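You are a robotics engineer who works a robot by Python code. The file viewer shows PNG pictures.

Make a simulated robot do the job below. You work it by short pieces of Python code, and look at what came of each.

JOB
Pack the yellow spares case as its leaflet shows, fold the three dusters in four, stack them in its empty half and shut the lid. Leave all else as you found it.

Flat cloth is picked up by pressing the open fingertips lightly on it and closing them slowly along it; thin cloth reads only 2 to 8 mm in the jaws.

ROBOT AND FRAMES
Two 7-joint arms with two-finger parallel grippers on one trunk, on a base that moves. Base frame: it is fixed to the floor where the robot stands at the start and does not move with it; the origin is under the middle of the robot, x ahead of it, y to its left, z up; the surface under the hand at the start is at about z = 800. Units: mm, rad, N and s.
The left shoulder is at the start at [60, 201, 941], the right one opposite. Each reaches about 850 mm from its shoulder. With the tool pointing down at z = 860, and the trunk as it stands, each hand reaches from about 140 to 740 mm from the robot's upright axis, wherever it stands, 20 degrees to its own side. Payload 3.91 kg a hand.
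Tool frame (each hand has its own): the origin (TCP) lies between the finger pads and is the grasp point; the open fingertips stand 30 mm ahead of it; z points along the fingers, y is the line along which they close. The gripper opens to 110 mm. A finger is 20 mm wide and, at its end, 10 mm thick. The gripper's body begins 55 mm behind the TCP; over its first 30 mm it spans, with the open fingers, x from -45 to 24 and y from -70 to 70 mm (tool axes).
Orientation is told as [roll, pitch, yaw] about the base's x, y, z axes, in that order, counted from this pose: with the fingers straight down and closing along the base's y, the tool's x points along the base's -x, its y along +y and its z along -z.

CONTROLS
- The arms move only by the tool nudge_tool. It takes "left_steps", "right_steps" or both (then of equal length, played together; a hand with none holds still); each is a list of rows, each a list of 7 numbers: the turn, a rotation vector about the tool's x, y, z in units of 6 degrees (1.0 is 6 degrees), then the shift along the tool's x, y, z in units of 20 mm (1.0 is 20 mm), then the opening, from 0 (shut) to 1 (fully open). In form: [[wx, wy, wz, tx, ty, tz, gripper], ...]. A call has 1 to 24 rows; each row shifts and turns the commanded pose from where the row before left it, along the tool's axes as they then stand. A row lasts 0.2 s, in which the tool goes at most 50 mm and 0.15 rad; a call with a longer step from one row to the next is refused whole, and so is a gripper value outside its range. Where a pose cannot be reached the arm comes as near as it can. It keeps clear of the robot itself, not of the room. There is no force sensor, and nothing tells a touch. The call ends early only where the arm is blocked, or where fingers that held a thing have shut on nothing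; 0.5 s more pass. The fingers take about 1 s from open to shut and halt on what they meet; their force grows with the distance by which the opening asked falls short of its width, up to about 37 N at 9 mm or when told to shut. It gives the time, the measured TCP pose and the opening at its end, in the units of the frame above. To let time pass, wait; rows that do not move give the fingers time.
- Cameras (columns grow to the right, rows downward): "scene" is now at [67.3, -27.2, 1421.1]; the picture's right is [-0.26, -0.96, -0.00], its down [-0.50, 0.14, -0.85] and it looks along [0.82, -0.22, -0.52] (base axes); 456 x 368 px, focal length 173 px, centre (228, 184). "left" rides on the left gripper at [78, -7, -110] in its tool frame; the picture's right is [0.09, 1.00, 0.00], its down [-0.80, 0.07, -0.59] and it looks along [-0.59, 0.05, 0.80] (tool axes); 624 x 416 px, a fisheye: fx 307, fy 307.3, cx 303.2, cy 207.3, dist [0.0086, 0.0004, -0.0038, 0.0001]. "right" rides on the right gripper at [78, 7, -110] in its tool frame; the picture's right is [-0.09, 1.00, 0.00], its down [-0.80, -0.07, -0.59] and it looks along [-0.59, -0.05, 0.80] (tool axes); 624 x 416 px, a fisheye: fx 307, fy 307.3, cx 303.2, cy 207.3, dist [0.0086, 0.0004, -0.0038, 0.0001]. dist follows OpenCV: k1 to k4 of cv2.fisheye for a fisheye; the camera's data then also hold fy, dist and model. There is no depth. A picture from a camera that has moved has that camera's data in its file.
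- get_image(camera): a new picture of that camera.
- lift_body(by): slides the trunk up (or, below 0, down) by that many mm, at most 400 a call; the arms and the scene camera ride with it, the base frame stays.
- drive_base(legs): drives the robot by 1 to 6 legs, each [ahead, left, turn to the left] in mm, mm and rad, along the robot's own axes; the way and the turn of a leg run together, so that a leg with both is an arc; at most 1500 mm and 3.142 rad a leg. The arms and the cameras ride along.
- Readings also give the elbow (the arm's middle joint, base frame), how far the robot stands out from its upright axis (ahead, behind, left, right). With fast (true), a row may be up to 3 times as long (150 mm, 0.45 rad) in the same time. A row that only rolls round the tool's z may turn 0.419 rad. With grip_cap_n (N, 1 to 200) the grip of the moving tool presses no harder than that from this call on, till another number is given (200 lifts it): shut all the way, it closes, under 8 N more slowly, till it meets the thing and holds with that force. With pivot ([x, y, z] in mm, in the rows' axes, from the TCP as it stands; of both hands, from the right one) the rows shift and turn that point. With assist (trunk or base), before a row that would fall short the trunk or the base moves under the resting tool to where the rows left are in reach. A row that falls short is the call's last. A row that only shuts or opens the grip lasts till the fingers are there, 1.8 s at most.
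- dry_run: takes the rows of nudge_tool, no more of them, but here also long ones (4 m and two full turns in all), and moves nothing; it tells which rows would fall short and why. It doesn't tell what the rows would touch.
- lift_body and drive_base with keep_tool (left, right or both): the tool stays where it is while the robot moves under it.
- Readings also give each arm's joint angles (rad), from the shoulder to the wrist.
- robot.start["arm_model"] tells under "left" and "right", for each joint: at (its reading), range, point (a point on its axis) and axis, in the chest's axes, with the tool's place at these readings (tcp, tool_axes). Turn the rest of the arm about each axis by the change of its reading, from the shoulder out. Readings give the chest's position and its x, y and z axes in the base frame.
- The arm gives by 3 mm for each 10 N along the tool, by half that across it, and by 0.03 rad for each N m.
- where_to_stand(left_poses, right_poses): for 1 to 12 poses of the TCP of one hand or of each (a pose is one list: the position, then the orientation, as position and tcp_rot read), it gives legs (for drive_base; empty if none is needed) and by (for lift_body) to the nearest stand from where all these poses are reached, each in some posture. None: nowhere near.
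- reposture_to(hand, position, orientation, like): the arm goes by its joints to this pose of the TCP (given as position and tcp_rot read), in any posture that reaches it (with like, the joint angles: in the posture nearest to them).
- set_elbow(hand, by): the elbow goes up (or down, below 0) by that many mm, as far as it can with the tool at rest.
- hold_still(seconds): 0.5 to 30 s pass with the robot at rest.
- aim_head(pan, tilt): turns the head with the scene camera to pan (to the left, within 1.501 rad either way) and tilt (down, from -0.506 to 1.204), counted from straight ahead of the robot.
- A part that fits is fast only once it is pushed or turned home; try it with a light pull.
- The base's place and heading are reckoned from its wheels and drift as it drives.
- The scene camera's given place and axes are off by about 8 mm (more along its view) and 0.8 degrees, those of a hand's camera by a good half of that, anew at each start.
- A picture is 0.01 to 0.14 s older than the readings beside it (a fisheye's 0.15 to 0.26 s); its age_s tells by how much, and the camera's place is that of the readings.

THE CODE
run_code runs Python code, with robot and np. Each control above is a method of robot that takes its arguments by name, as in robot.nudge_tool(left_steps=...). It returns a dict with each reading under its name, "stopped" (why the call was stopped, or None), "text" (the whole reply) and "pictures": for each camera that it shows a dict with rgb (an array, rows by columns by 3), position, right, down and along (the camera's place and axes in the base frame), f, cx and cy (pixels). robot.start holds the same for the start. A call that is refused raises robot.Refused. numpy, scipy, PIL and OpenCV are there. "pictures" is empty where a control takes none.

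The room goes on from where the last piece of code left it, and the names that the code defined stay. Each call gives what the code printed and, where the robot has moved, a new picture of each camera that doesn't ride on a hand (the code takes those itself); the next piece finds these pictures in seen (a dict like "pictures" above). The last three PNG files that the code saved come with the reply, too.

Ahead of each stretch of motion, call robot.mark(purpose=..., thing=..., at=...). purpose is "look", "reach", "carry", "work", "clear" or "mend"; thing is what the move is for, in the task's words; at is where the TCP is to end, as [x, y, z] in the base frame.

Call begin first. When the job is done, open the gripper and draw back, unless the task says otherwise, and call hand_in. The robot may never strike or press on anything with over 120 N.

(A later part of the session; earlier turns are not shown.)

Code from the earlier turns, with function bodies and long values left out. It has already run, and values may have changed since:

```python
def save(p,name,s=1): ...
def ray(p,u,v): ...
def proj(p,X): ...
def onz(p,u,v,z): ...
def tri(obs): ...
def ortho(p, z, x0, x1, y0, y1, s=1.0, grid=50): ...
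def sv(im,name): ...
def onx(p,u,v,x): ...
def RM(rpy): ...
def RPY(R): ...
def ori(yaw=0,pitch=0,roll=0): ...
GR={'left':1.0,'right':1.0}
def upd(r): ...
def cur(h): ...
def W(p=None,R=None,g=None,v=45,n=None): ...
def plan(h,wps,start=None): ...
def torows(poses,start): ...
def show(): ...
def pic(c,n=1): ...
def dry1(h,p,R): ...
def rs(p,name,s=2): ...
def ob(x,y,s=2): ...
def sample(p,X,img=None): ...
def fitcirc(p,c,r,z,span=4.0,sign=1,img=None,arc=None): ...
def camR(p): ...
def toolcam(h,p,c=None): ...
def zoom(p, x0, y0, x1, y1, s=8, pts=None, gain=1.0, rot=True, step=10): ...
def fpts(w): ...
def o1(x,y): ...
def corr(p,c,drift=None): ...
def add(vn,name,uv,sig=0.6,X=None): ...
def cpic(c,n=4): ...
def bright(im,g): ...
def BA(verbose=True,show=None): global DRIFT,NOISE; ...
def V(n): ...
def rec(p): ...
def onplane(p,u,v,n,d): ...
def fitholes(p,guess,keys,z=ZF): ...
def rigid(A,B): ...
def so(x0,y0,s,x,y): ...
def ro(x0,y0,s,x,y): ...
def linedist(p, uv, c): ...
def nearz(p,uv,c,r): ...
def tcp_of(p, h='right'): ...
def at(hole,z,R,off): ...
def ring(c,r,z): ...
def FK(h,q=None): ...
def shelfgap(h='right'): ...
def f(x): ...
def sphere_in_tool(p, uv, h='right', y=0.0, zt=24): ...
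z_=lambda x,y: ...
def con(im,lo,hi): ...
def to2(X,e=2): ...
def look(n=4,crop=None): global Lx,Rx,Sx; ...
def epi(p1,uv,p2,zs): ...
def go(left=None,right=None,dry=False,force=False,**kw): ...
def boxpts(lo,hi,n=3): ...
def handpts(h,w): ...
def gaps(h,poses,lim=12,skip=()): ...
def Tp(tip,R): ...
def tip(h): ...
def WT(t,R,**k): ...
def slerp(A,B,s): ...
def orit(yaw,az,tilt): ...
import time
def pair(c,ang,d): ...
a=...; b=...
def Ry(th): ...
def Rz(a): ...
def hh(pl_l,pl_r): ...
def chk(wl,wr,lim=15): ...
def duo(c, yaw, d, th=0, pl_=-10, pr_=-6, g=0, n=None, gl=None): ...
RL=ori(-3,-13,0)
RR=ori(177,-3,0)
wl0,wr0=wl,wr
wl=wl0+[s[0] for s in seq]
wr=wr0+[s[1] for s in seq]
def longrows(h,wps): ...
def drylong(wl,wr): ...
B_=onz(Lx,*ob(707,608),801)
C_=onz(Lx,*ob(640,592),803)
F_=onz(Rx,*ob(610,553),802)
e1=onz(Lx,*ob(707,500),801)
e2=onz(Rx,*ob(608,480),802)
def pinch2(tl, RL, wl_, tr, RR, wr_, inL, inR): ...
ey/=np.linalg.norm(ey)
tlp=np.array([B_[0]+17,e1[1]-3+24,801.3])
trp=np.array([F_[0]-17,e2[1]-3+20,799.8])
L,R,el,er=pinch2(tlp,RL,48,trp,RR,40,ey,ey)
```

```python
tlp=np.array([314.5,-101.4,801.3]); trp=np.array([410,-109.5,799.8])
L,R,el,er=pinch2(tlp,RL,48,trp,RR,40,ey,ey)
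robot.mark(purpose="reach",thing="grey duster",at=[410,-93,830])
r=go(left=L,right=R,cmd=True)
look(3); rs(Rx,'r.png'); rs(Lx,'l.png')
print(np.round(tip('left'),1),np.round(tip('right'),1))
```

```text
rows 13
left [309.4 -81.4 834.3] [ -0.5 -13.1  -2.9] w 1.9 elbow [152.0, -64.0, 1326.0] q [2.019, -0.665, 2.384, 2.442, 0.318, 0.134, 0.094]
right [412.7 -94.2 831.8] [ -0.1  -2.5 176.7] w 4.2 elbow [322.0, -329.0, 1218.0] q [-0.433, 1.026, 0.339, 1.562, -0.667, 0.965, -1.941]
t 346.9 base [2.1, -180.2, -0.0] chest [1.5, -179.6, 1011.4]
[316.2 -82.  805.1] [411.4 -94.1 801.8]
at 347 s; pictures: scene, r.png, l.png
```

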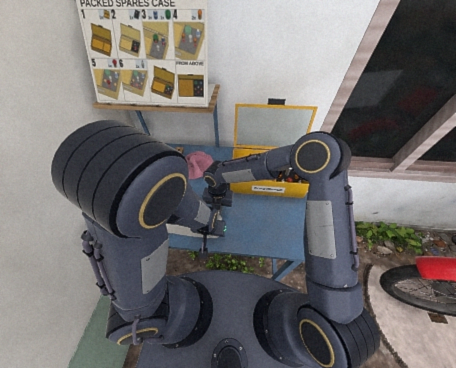

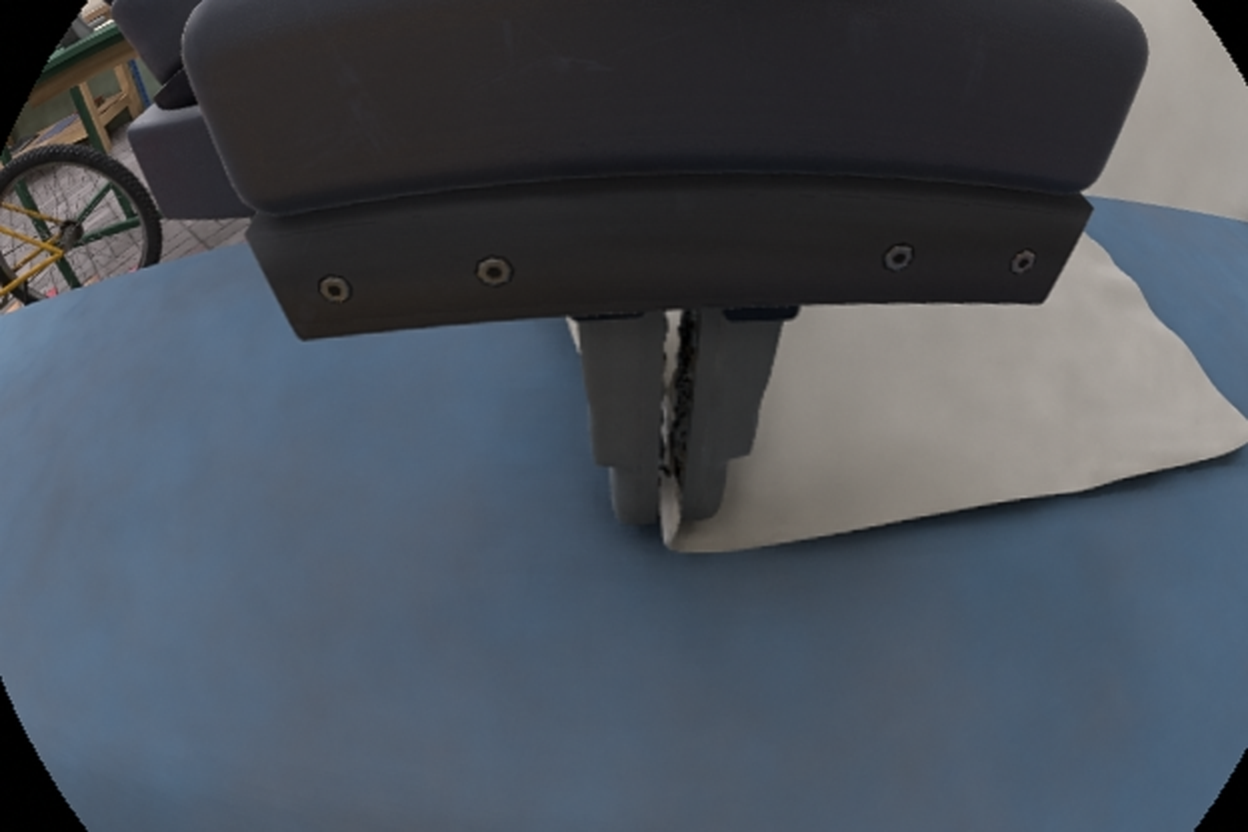

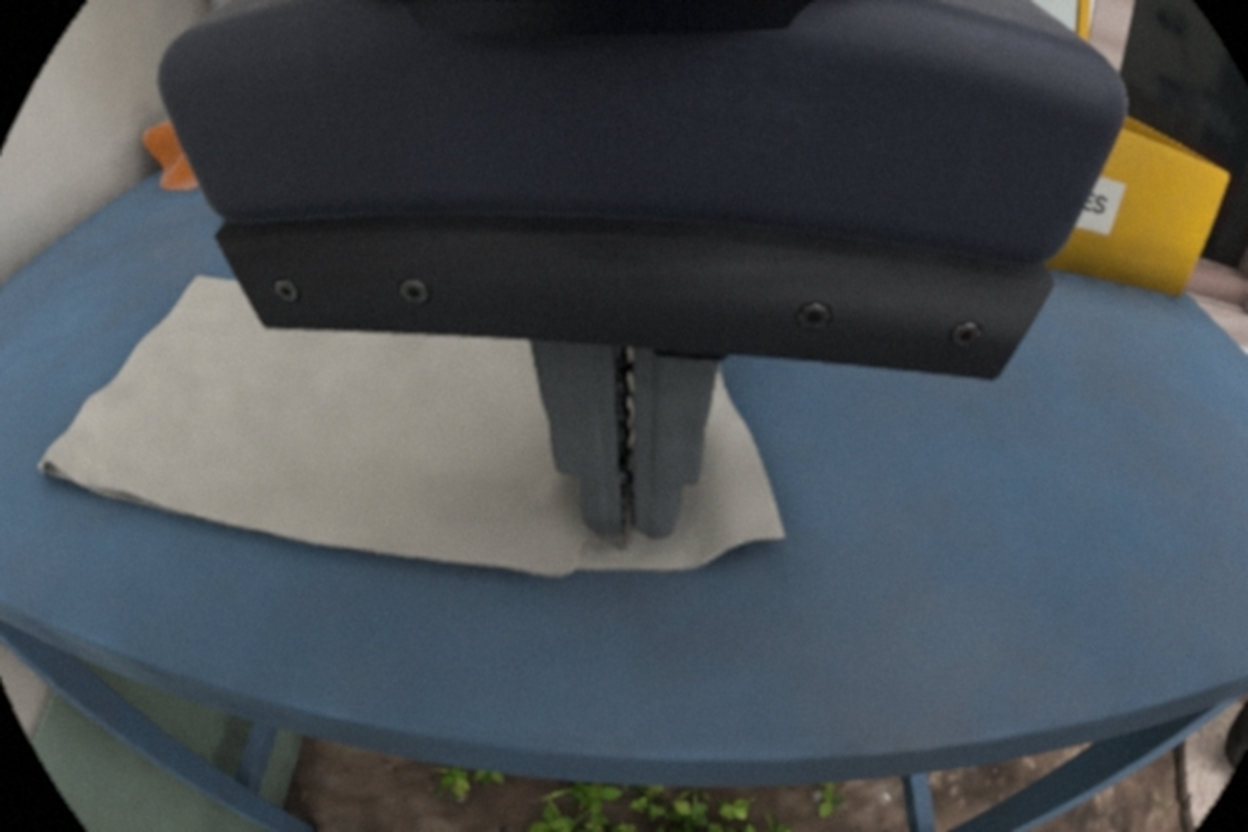

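```python
robot.mark(purpose="mend",thing="grey duster",at=[309,-82,834])
RL2=ori(-3,-11,4.5)
t=np.array([313.5,-104,802.3])
L=[WT([315,-84,809],RL,g=16/110,n=2),WT(t+[0,0,8],RL2,g=52/110,n=3),WT(t+[0,0,8],RL2,g=52/110,n=1),WT(t,RL2,g=52/110,n=3)]
r=go(left=L,cmd=True)
look(3); sv(con(zoom(Lx,220,170,430,330,5),40,180),'l.png'); print(np.round(tip('left'),1))
```

```text
rows 9
left [ 308.4 -106.   833.5] [  4.2 -11.2  -2.9] w 52.1 elbow [128.0, -113.0, 1314.0] q [1.855, -0.787, 2.339, 2.358, 0.314, 0.274, 0.251]
right [412.8 -93.7 831.7] [ -0.2  -2.5 176.7] w 4.2 elbow [321.0, -330.0, 1218.0] q [-0.433, 1.025, 0.339, 1.562, -0.667, 0.965, -1.939]
t 349.0 base [2.1, -180.1, -0.0] chest [1.7, -179.3, 1011.0]
[ 314.3 -104.1  804.1]
at 349 s; pictures: scene, l.png
```

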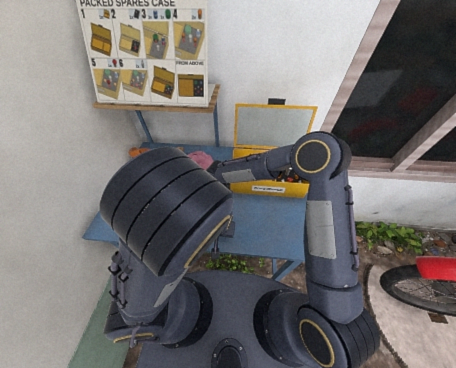

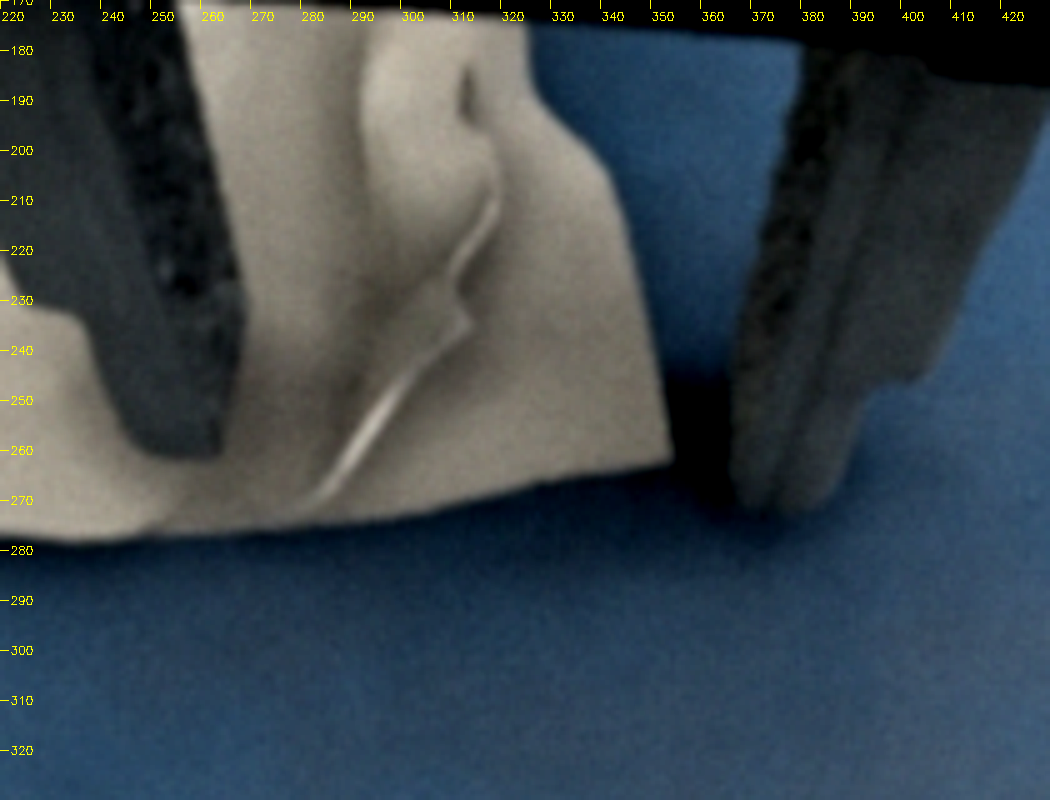

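```python
L=[]
for w in (44,36,28,21,14): L.append(WT(t+ey*(52-w)/2+[0,0,-0.3*(52-w)/8],RL2,g=w/110,n=1))
el=t+ey*23+[0,0,-1.5]
L+=[WT(el,RL2,g=0,n=1),WT(el,RL2,g=0,n=3)]
r=go(left=L,cmd=True)
look(3); sv(con(zoom(Lx,220,170,430,330,5),40,180),'l.png'); print(np.round(tip('left'),1),np.round(tip('right'),1))
```

```text
rows 9
left [309.7 -83.9 833.2] [  4.1 -10.6  -3. ] w 3.8 elbow [140.0, -96.0, 1318.0] q [1.92, -0.747, 2.321, 2.388, 0.283, 0.248, 0.192]
right [412.8 -93.8 831.8] [ -0.2  -2.5 176.7] w 4.2 elbow [321.0, -330.0, 1218.0] q [-0.433, 1.025, 0.339, 1.562, -0.667, 0.965, -1.941]
t 350.9 base [2.1, -180.1, -0.0] chest [1.6, -179.5, 1010.9]
[315.3 -82.  803.8] [411.5 -93.6 801.8]
at 351 s; pictures: scene, l.png
```

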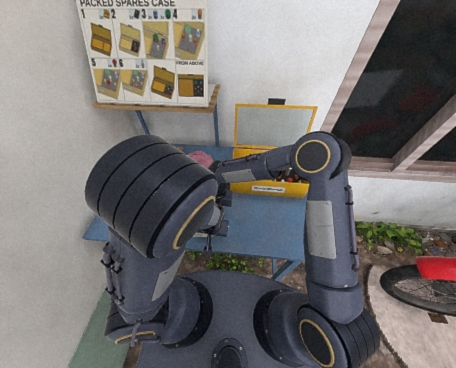

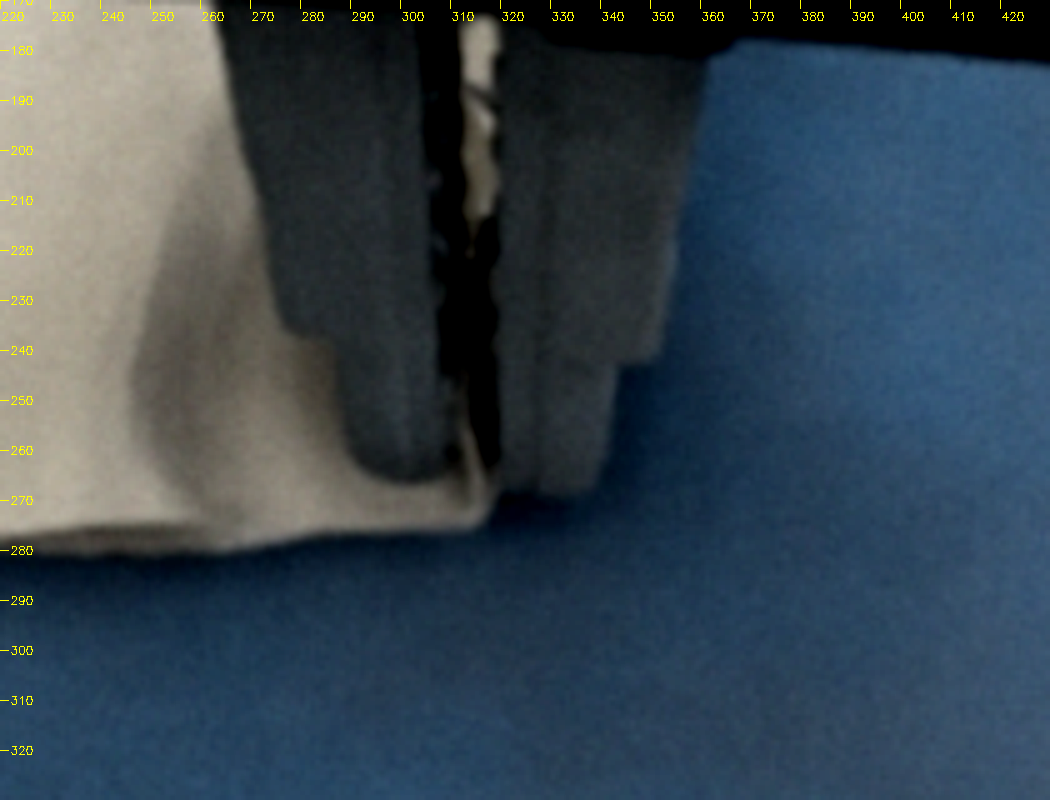

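```python
def duo2(c,yaw,d,th,pl_,pr_,n,sk=(0,0,0),g=0):
    a,b=duo(c,yaw,d,th,pl_,pr_,g=g,n=n)
    sk=np.array(sk,float)/2
    a['p']=a['p']-sk; b['p']=b['p']+sk
    return a,b
robot.mark(purpose="carry",thing="grey duster",at=[540,-185,1090])
seq=[duo2([364,-72,850],-6,96,0,-11,-4,2,(0,-2,2)),duo2([367,-15,950],-6,96,0,-11,-5,4,(0,0,6)),duo2([378,5,1035],-12,96,3,-10,-6,3,(0,0,7)),duo2([405,-50,1100],-35,96,10,-9,-7,4,(0,0,7)),duo2([460,-140,1145],-64,96,17,-8,-8,5,(0,0,7)),duo2([525,-212,1152],-86,96,22,-8,-8,4,(0,0,7)),duo2([552,-233,1146],-90,96,22,-8,-8,2,(0,0,7)),duo2([553,-234,1120],-90,96,20,-8,-8,2,(0,0,7)),duo2([550,-234,1062],-90,96,14,-8,-8,3,(0,0,7))]
wl=[s[0] for s in seq]; wr=[s[1] for s in seq]
chk(wl,wr); print(drylong(wl,wr))
r=go(left=wl,right=wr,cmd=True)
time.sleep(1.0)
look(3); rs(Rx,'r.png'); rs(Lx,'l.png')
sv(zoom(Sx,200,90,340,210,7,rot=False),'s.png')
```

```text
n 29 29 L {} R {} hands (27.5, 0)
every row is in reach
rows 29
left [ 544.8 -180.8 1088.4] [ 13.9  -8.  -91.8] w 3.8 elbow [185.0, -109.0, 1298.0] q [2.082, -0.845, 2.068, 1.18, 0.487, 1.278, -1.471]
right [ 541.7 -285.8 1095.2] [-14.2  -7.7  92. ] w 3.8 elbow [209.0, -449.0, 1307.0] q [-0.251, 0.478, 0.173, 1.292, -0.38, 1.246, -1.143]
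t 359.0 base [2.1, -180.1, -0.0] chest [2.4, -179.9, 1011.2]
at 360 s; pictures: scene, r.png, l.png, s.png
```

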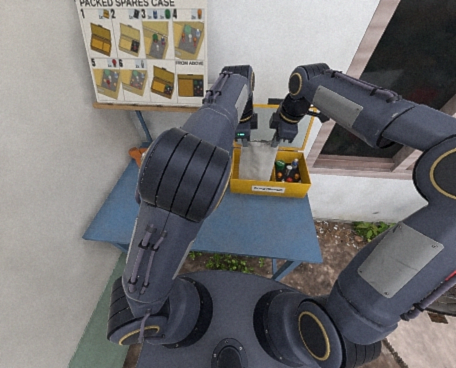

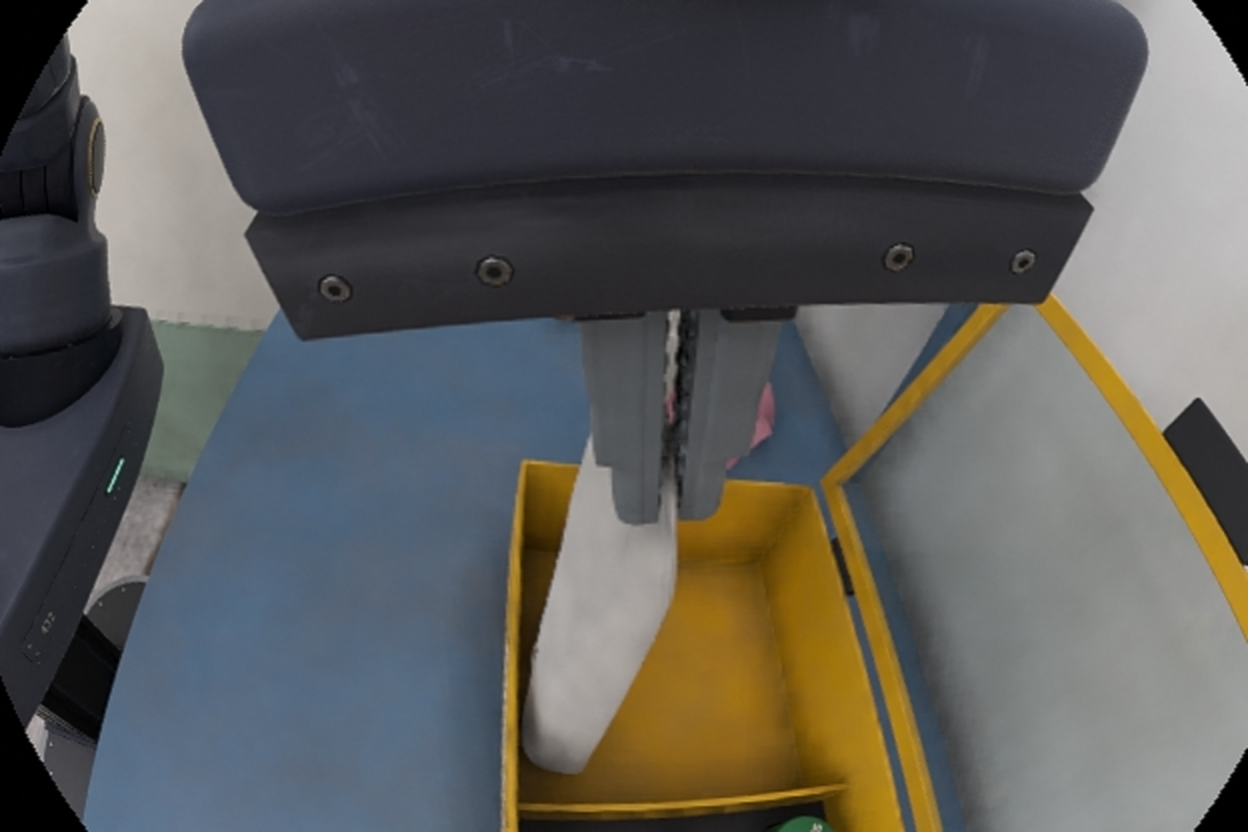

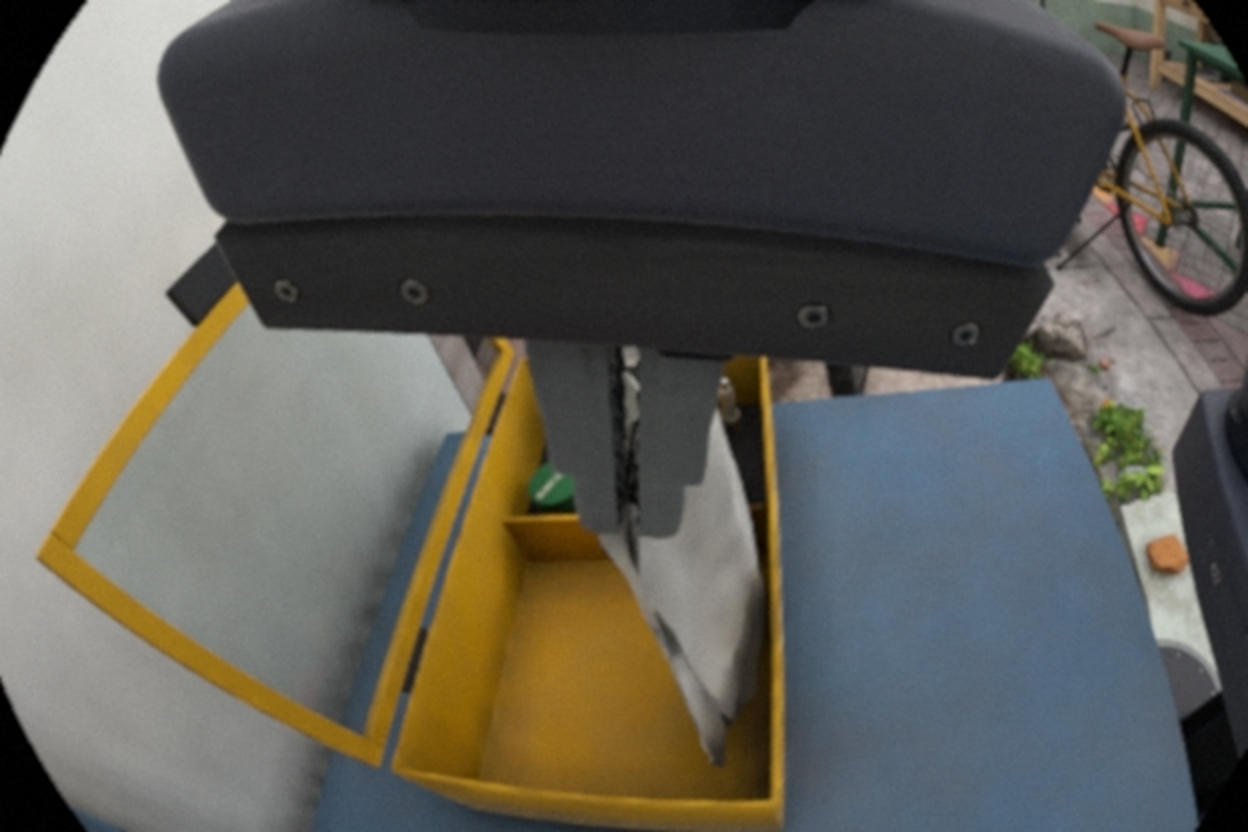

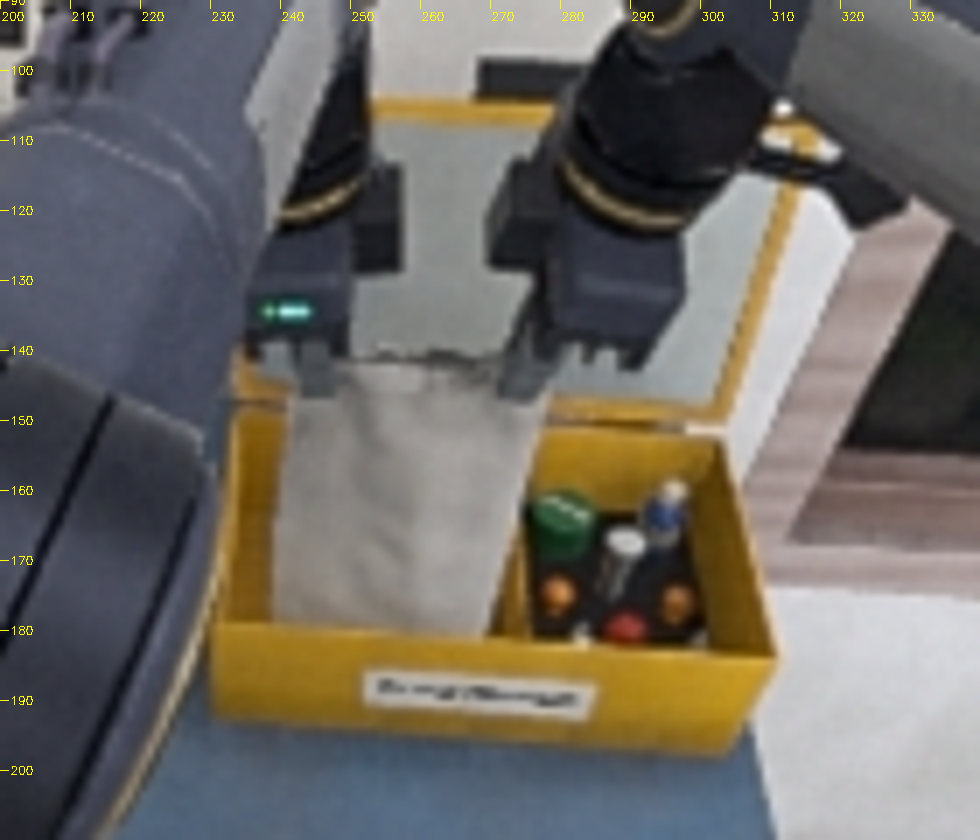

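```python
print(np.round(onz(Lx,*ob(720,765),826),1),np.round(onz(Rx,*ob(580,770),826),1),np.round(onz(Rx,*ob(525,750),826),1))
robot.mark(purpose="work",thing="grey duster",at=[672,-184,1012])
seq=[duo2([552,-234,1044],-90,96,12,-8,-8,1,(0,0,7)),duo2([568,-234,1036],-90,96,12,-8,-8,1,(1,0,7)),duo2([604,-234,1025],-90,96,14,-8,-8,2,(2,0,7)),duo2([645,-234,1009],-90,96,18,-8,-8,2,(3,0,6)),duo2([684,-234,985],-90,96,22,-8,-8,2,(4,0,6))]
wl=[s[0] for s in seq]; wr=[s[1] for s in seq]
chk(wl,wr,25)
r=go(left=wl,right=wr,cmd=True)
look(3); rs(Rx,'r.png'); rs(Lx,'l.png')
a=np.array(ortho(Lx,806,510,730,-340,-125,2.5,grid=25)); b=np.array(ortho(Rx,806,510,730,-340,-125,2.5,grid=25))
sv(np.hstack([a,b]),'o.png')
```

```text
[ 554.7 -167.7  826. ] [ 562.4 -300.4  826. ] [ 530.8 -289.   826. ]
n 8 8 L {('cam', 'shelf'): (2.3, 7), ('cam', 'leaf0'): (21.7, 6), ('cam', 'brkR'): (12.9, 7)} R {} hands (31.3, 5)
Traceback (most recent call last):
  File "code155", line 6, in <module>
    r=go(left=wl,right=wr,cmd=True)
  File "code75", line 9, in go
    if 'every row is in reach' not in r['text']: raise RuntimeError('not moved: '+r['text'])
                                                 ^^^^^^^^^^^^^^^^^^^^^^^^^^^^^^^^^^^^^^^^^^^
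RuntimeError: not moved: left hand would fall short: row 7, 8 (row 7: joint 1 at its end (1 is at the shoulder); short by 17.0 mm and 0.017 rad; another posture of the arm reaches the last pose; with assist the robot looks for a place from which the rows are in reach)
at 360 s; pictures: scene
```

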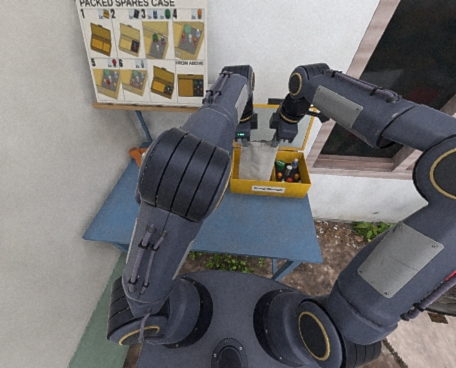

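```python
def laypath(z0=0):
    return [duo2([552,-234,1044+z0],-90,96,15,-6,-10,1,(0,0,7)),duo2([568,-234,1036+z0],-90,96,18,-4,-11,1,(1,0,7)),duo2([604,-234,1025+z0],-90,96,25,-2,-12,2,(2,0,7)),duo2([645,-234,1008+z0],-90,96,32,-1,-13,2,(3,0,6)),duo2([682,-234,984+z0],-90,96,38,-1,-13,2,(4,0,6))]
def foldpath(xe=560,z0=0):
    f=xe+133
    return [duo2([698,-234,945+z0],-90,96,36,-1,-13,2,(2,0,6)),duo2([f-5,-234,905+z0],-90,96,30,-2,-12,2,(0,0,7)),duo2([f-45,-234,884+z0],-90,96,20,-4,-9,2,(-3,0,5)),duo2([f-78,-234,855+z0],-90,96,10,-5,-8,2,(-6,0,3)),duo2([xe+38,-234,832+z0],-90,96,3,-5,-7,2,(-6,0,0))]
seq=laypath()+foldpath()
wl=[s[0] for s in seq]; wr=[s[1] for s in seq]
chk(wl,wr,25); print(go(left=wl,right=wr,cmd=True,dry=True)['text'])
```

```text
n 18 18 L {('finger', 'lid0'): (16.9, 10), ('finger', 'lid1'): (19.3, 9), ('finger', 'caseB'): (15.9, 11), ('body', 'caseF'): (12.4, 17), ('body', 'caseL'): (19.6, 17)} R {('finger', 'lid1'): (16.1, 9), ('finger', 'lid2'): (22.9, 9), ('finger', 'lid0'): (15.4, 10), ('finger', 'caseB'): (18.4, 11), ('body', 'caseF'): (10.7, 17)} hands (25.1, 17)
rows 18 left hand would fall short: row 17, 18 (row 17: joint 1, 2 at its end (1 is at the shoulder); short by 9.0 mm and 0.052 rad; another posture of the arm reaches the last pose; with assist the robot looks for a place from which the rows are in reach)
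left hand would fall short: row 17, 18 (row 17: joint 1, 2 at its end (1 is at the shoulder); short by 9.0 mm and 0.052 rad; another posture of the arm reaches the last pose; with assist the robot looks for a place from which the rows are in reach)
at 360 s; pictures: scene
```

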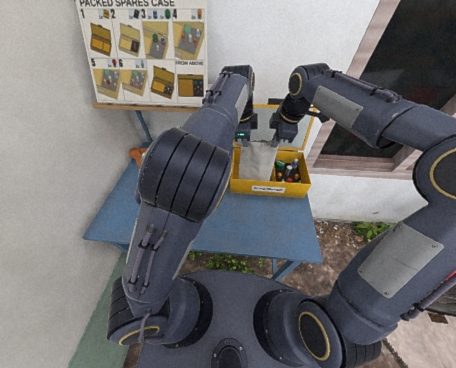

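```python
def foldpath(xe=560,z0=0,thf=3,zf=832):
    f=xe+133
    return [duo2([696,-234,945+z0],-90,96,36,-1,-13,2,(2,0,6)),duo2([f-5,-234,905+z0],-90,96,33,-2,-12,2,(0,0,7)),duo2([f-45,-234,884+z0],-90,96,24,-4,-9,2,(-3,0,5)),duo2([f-78,-234,858+z0],-90,96,thf+9,-5,-8,2,(-6,0,3)),duo2([xe+38,-234,zf+z0],-90,96,thf,-5,-7,2,(-6,0,0))]
for xe,thf,zf in [(560,8,834),(550,8,834),(550,12,842),(545,5,830),(560,12,842)]:
    seq=laypath()+foldpath(xe,0,thf,zf)
    wl=[s[0] for s in seq]; wr=[s[1] for s in seq]
    print(xe,thf,zf); chk(wl,wr,12); go(left=wl,right=wr,cmd=True,dry=True)
```

```text
560 8 834
n 18 18 L {('body', 'caseF'): (7.0, 17)} R {('body', 'caseF'): (6.9, 17)} hands (25.1, 17)
rows 18 every row is in reach
550 8 834
n 18 18 L {('body', 'caseF'): (9.0, 17)} R {('body', 'caseF'): (7.9, 17)} hands (25.1, 17)
rows 18 every row is in reach
550 12 842
n 18 18 L {('body', 'caseF'): (10.7, 15)} R {('body', 'caseF'): (12.0, 17)} hands (25.1, 17)
rows 18 every row is in reach
545 5 830
n 18 18 L {('body', 'caseF'): (8.4, 17)} R {('body', 'caseF'): (7.3, 17)} hands (25.1, 17)
rows 18 every row is in reach
560 12 842
n 18 18 L {('body', 'caseF'): (9.5, 16)} R {('body', 'caseF'): (10.6, 16)} hands (25.1, 17)
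rows 18 every row is in reach
at 360 s; pictures: scene
```

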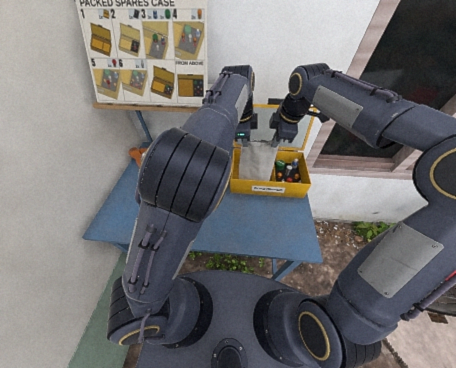

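```python
def laypath(z0=0):
    return [duo2([544,-234,1045+z0],-90,96,14,-6,-10,2,(0,0,7)),duo2([561,-234,1036+z0],-90,96,18,-4,-11,1,(1,0,7)),duo2([598,-234,1025+z0],-90,96,25,-2,-12,2,(2,0,7)),duo2([640,-234,1007+z0],-90,96,32,-1,-13,2,(3,0,6)),duo2([678,-234,980+z0],-90,96,37,-1,-13,2,(4,0,6))]
seq=laypath(); wl=[s[0] for s in seq]; wr=[s[1] for s in seq]
chk(wl,wr,25)
robot.mark(purpose="work",thing="grey duster",at=[660,-186,1002])
r=go(left=wl,right=wr,cmd=True)
look(3); rs(Rx,'r.png'); rs(Lx,'l.png')
a=np.array(ortho(Lx,806,510,730,-340,-125,2.5,grid=25)); b=np.array(ortho(Rx,806,510,730,-340,-125,2.5,grid=25))
sv(np.hstack([a,b]),'o.png')
```

```text
n 9 9 L {} R {} hands (30.1, 8)
rows 9
left [ 658.5 -184.6 1001.3] [ 36.8  -1.2 -90.5] w 3.8 elbow [231.0, -160.0, 1241.0] q [2.173, -1.098, 2.08, 1.206, 0.545, 0.686, -1.494]
right [ 661.1 -289.7 1008.1] [-37.8 -10.4  97.8] w 3.8 elbow [266.0, -449.0, 1270.0] q [-0.127, 0.667, 0.131, 1.356, -0.489, 0.559, -1.22]
t 361.9 base [2.1, -180.1, -0.0] chest [2.6, -180.1, 1011.2]
at 362 s; pictures: scene, r.png, l.png, o.png
```

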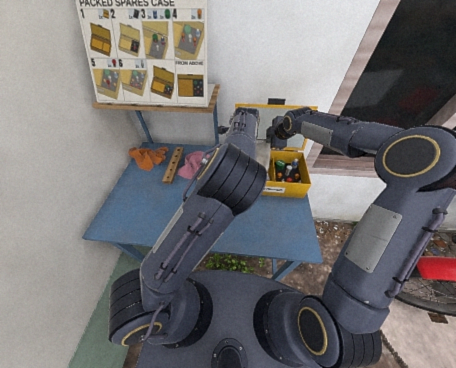

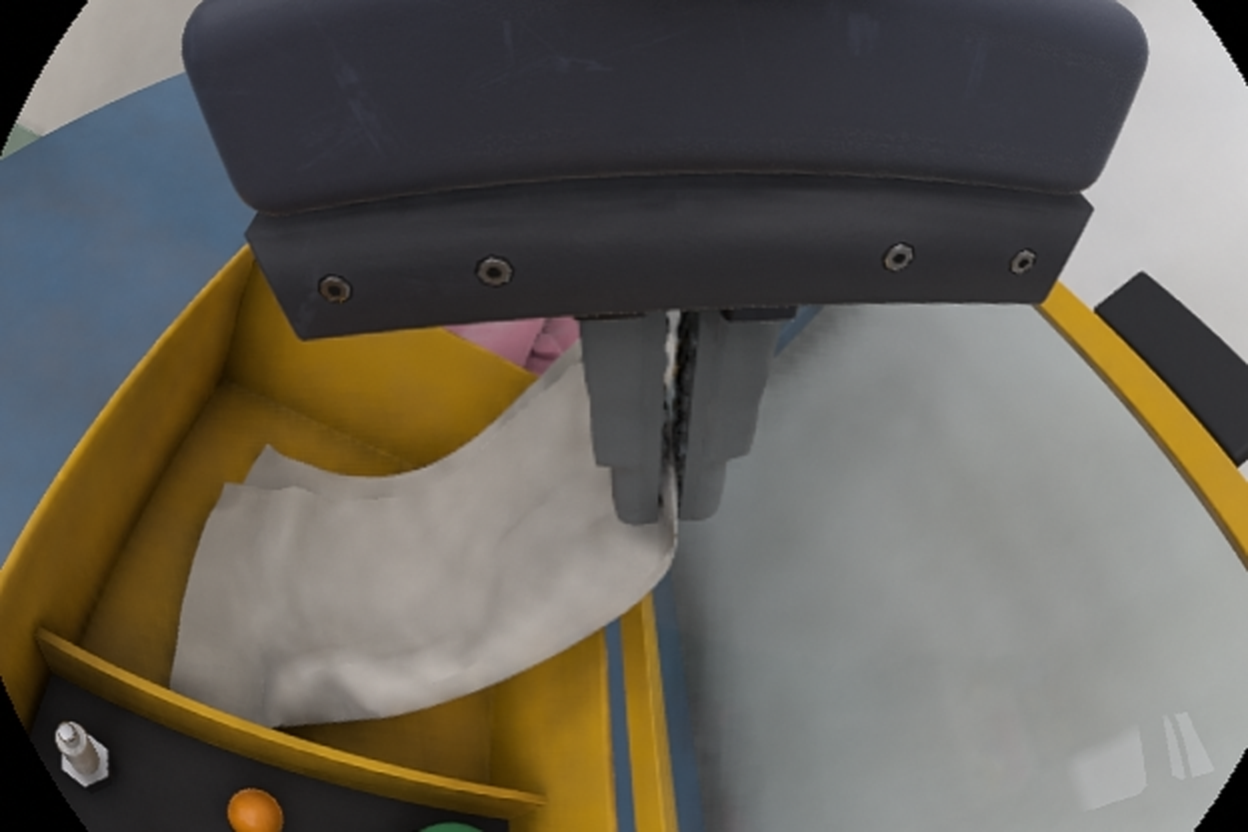

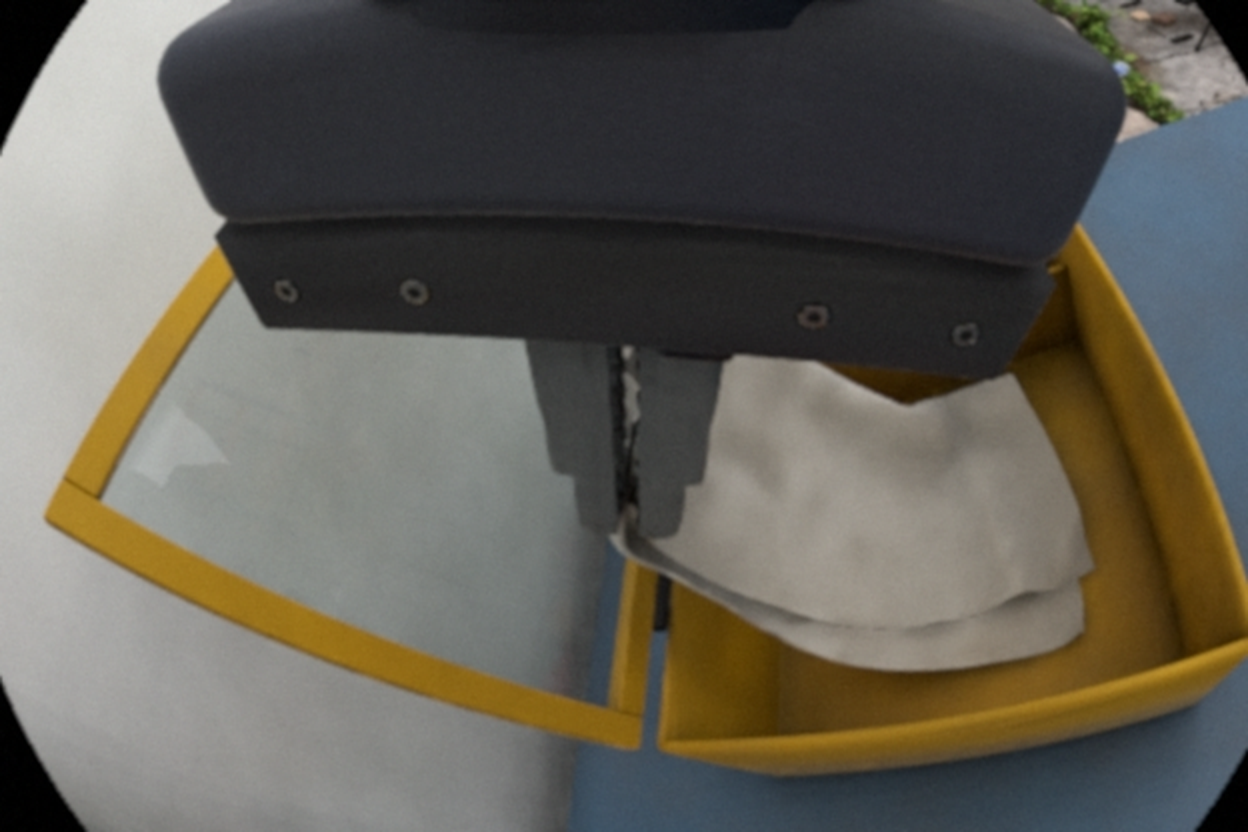

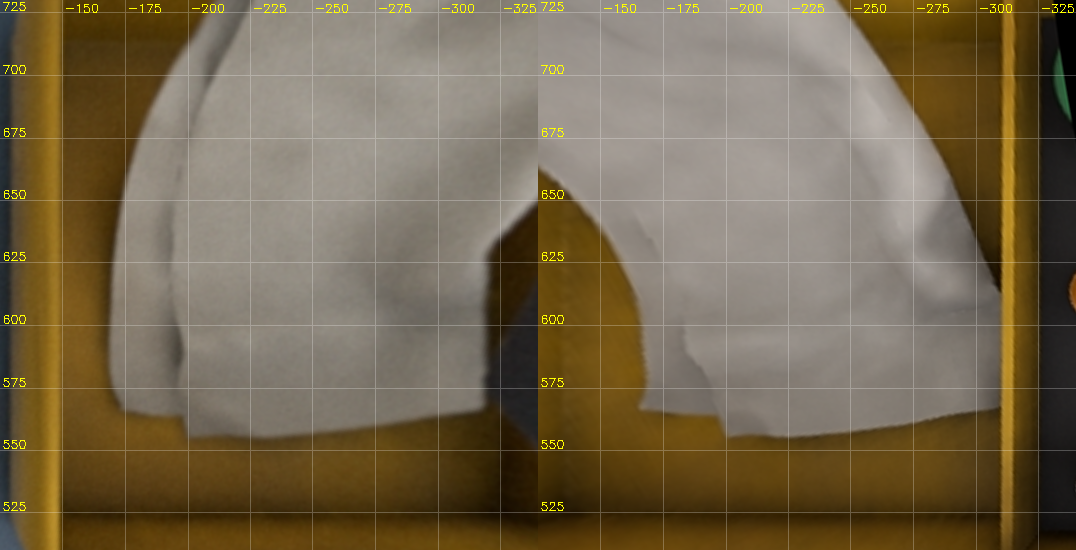

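```python
seq=[duo2([696,-237,945],-90,96,36,-1,-13,2,(2,0,6)),duo2([688,-240,906],-90,96,33,-2,-12,2,(0,0,6)),duo2([650,-242,886],-90,96,24,-4,-9,2,(-1,0,4)),duo2([616,-242,860],-90,96,17,-5,-8,2,(-1,0,2)),duo2([598,-242,834],-90,96,8,-5,-7,2,(0,0,0))]
wl=[s[0] for s in seq]; wr=[s[1] for s in seq]
chk(wl,wr,12)
robot.mark(purpose="work",thing="grey duster",at=[594,-191,864])
r=go(left=wl,right=wr,cmd=True)
look(3); rs(Rx,'r.png'); rs(Lx,'l.png')
a=np.array(ortho(Lx,810,510,730,-340,-125,2.5,grid=25)); b=np.array(ortho(Rx,810,510,730,-340,-125,2.5,grid=25))
sv(np.hstack([a,b]),'o.png')
```

```text
n 10 10 L {('body', 'caseF'): (7.1, 9)} R {('body', 'caseF'): (5.9, 9)} hands (24.3, 9)
rows 10
left [ 594.4 -191.8  863.6] [  7.7  -5.3 -90.6] w 3.8 elbow [269.0, -196.0, 1166.0] q [2.255, -1.36, 1.967, 1.175, 0.965, 1.124, -1.7]
right [ 593.7 -294.3  864.7] [-8.  -6.9 91.1] w 3.8 elbow [317.0, -431.0, 1224.0] q [-0.106, 0.878, 0.093, 1.335, -0.419, 0.869, -1.189]
t 364.6 base [2.1, -180.1, -0.0] chest [3.1, -180.3, 1011.6]
at 365 s; pictures: scene, r.png, l.png, o.png
```

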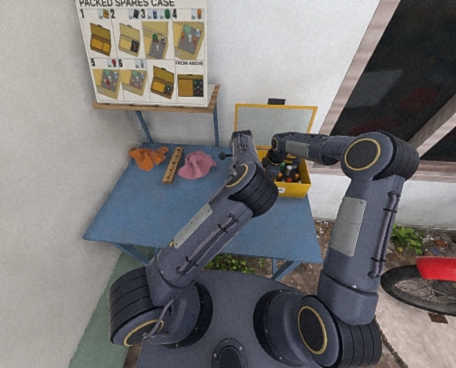

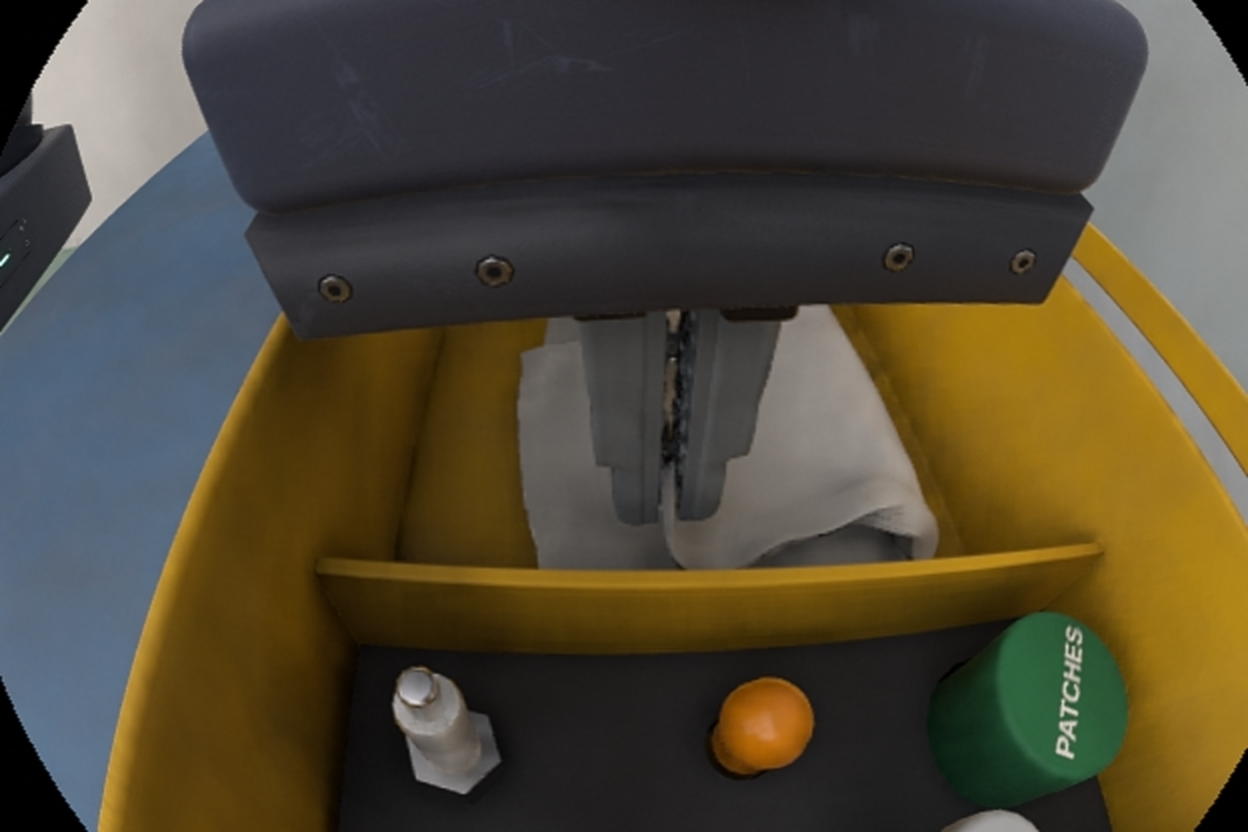

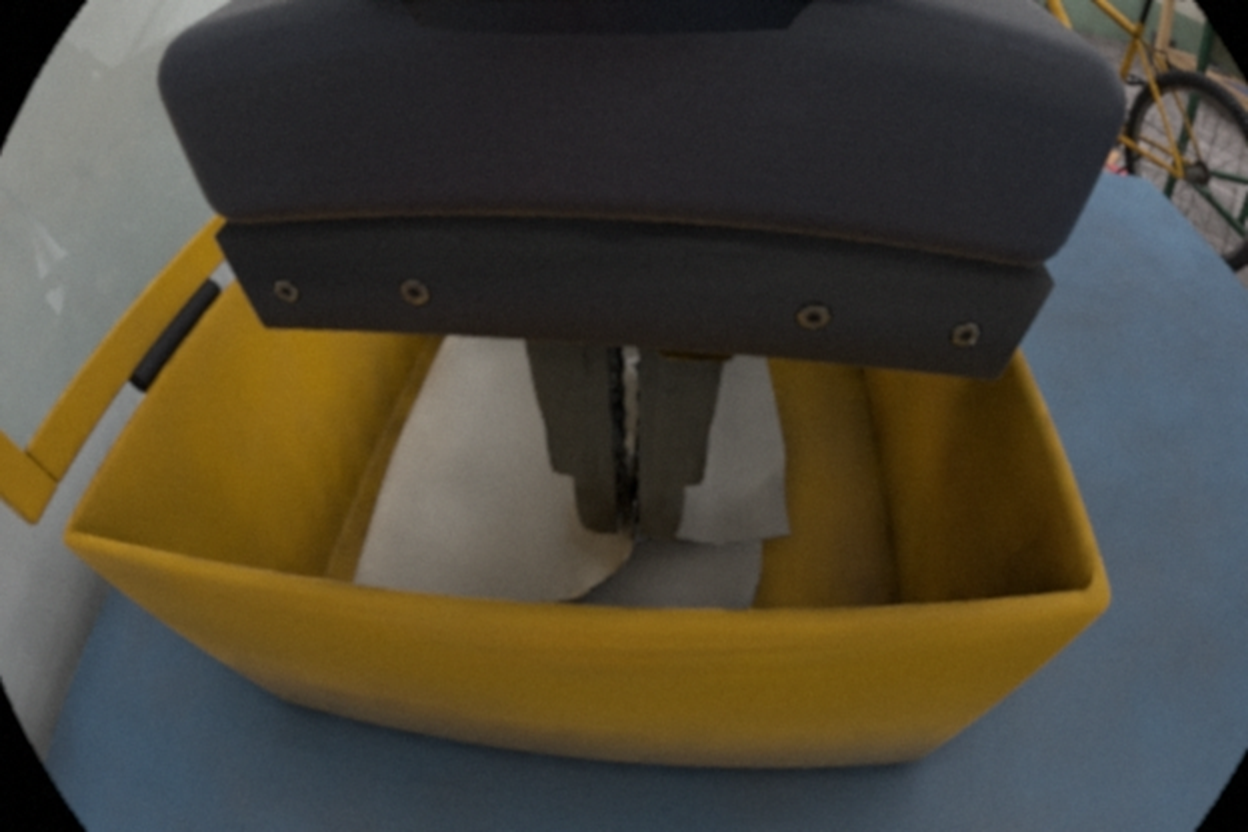

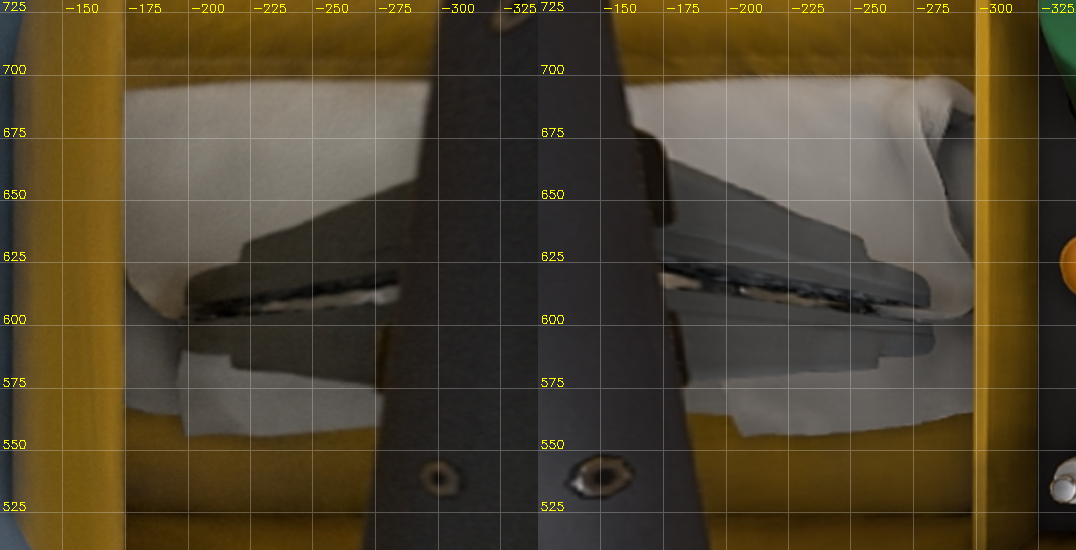

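```python
g=15/110
seq=[duo2([591,-242,828],-90,96,5,-5,-7,1),duo2([591,-242,828],-90,96,5,-5,-7,1,g=g),duo2([590,-242,828],-90,96,5,-5,-7,2,g=g),duo2([572,-242,823],-90,96,1,-5,-7,2,g=g),duo2([551,-242,822],-90,96,0,-5,-7,2,g=g),duo2([552,-242,850],-90,98,2,-6,-7,2,g=g),duo2([560,-238,915],-90,110,10,-8,-8,3,g=g)]
wl=[s[0] for s in seq]; wr=[s[1] for s in seq]
chk(wl,wr,10)
robot.mark(purpose="clear",thing="grey duster",at=[555,-180,944])
try:
    r=go(left=wl,right=wr,cmd=True)
    look(3); rs(Rx,'r.png'); rs(Lx,'l.png')
    a=np.array(ortho(Lx,810,510,730,-340,-125,2.5,grid=25)); b=np.array(ortho(Rx,810,510,730,-340,-125,2.5,grid=25))
    sv(np.hstack([a,b]),'o.png')
except Exception as e: print(e)
```

```text
n 13 13 L {('body', 'caseF'): (5.6, 7), ('finger', 'caseF'): (6.0, 8)} R {('body', 'caseF'): (4.4, 7), ('finger', 'caseF'): (6.0, 8)} hands (24.3, 0)
rows 13
left [ 555.8 -178.4  944.7] [  9.8  -8.3 -91.3] w 14.8 elbow [220.0, -187.0, 1225.0] q [2.107, -1.178, 1.876, 1.361, 0.944, 1.169, -1.773]
right [ 554.4 -298.1  945.1] [-10.   -7.9  91.2] w 14.8 elbow [260.0, -449.0, 1274.0] q [-0.136, 0.646, 0.126, 1.48, -0.398, 0.932, -1.161]
t 368.1 base [2.1, -180.1, -0.0] chest [2.8, -180.3, 1011.2]
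at 368 s; pictures: scene, r.png, l.png, o.png
```

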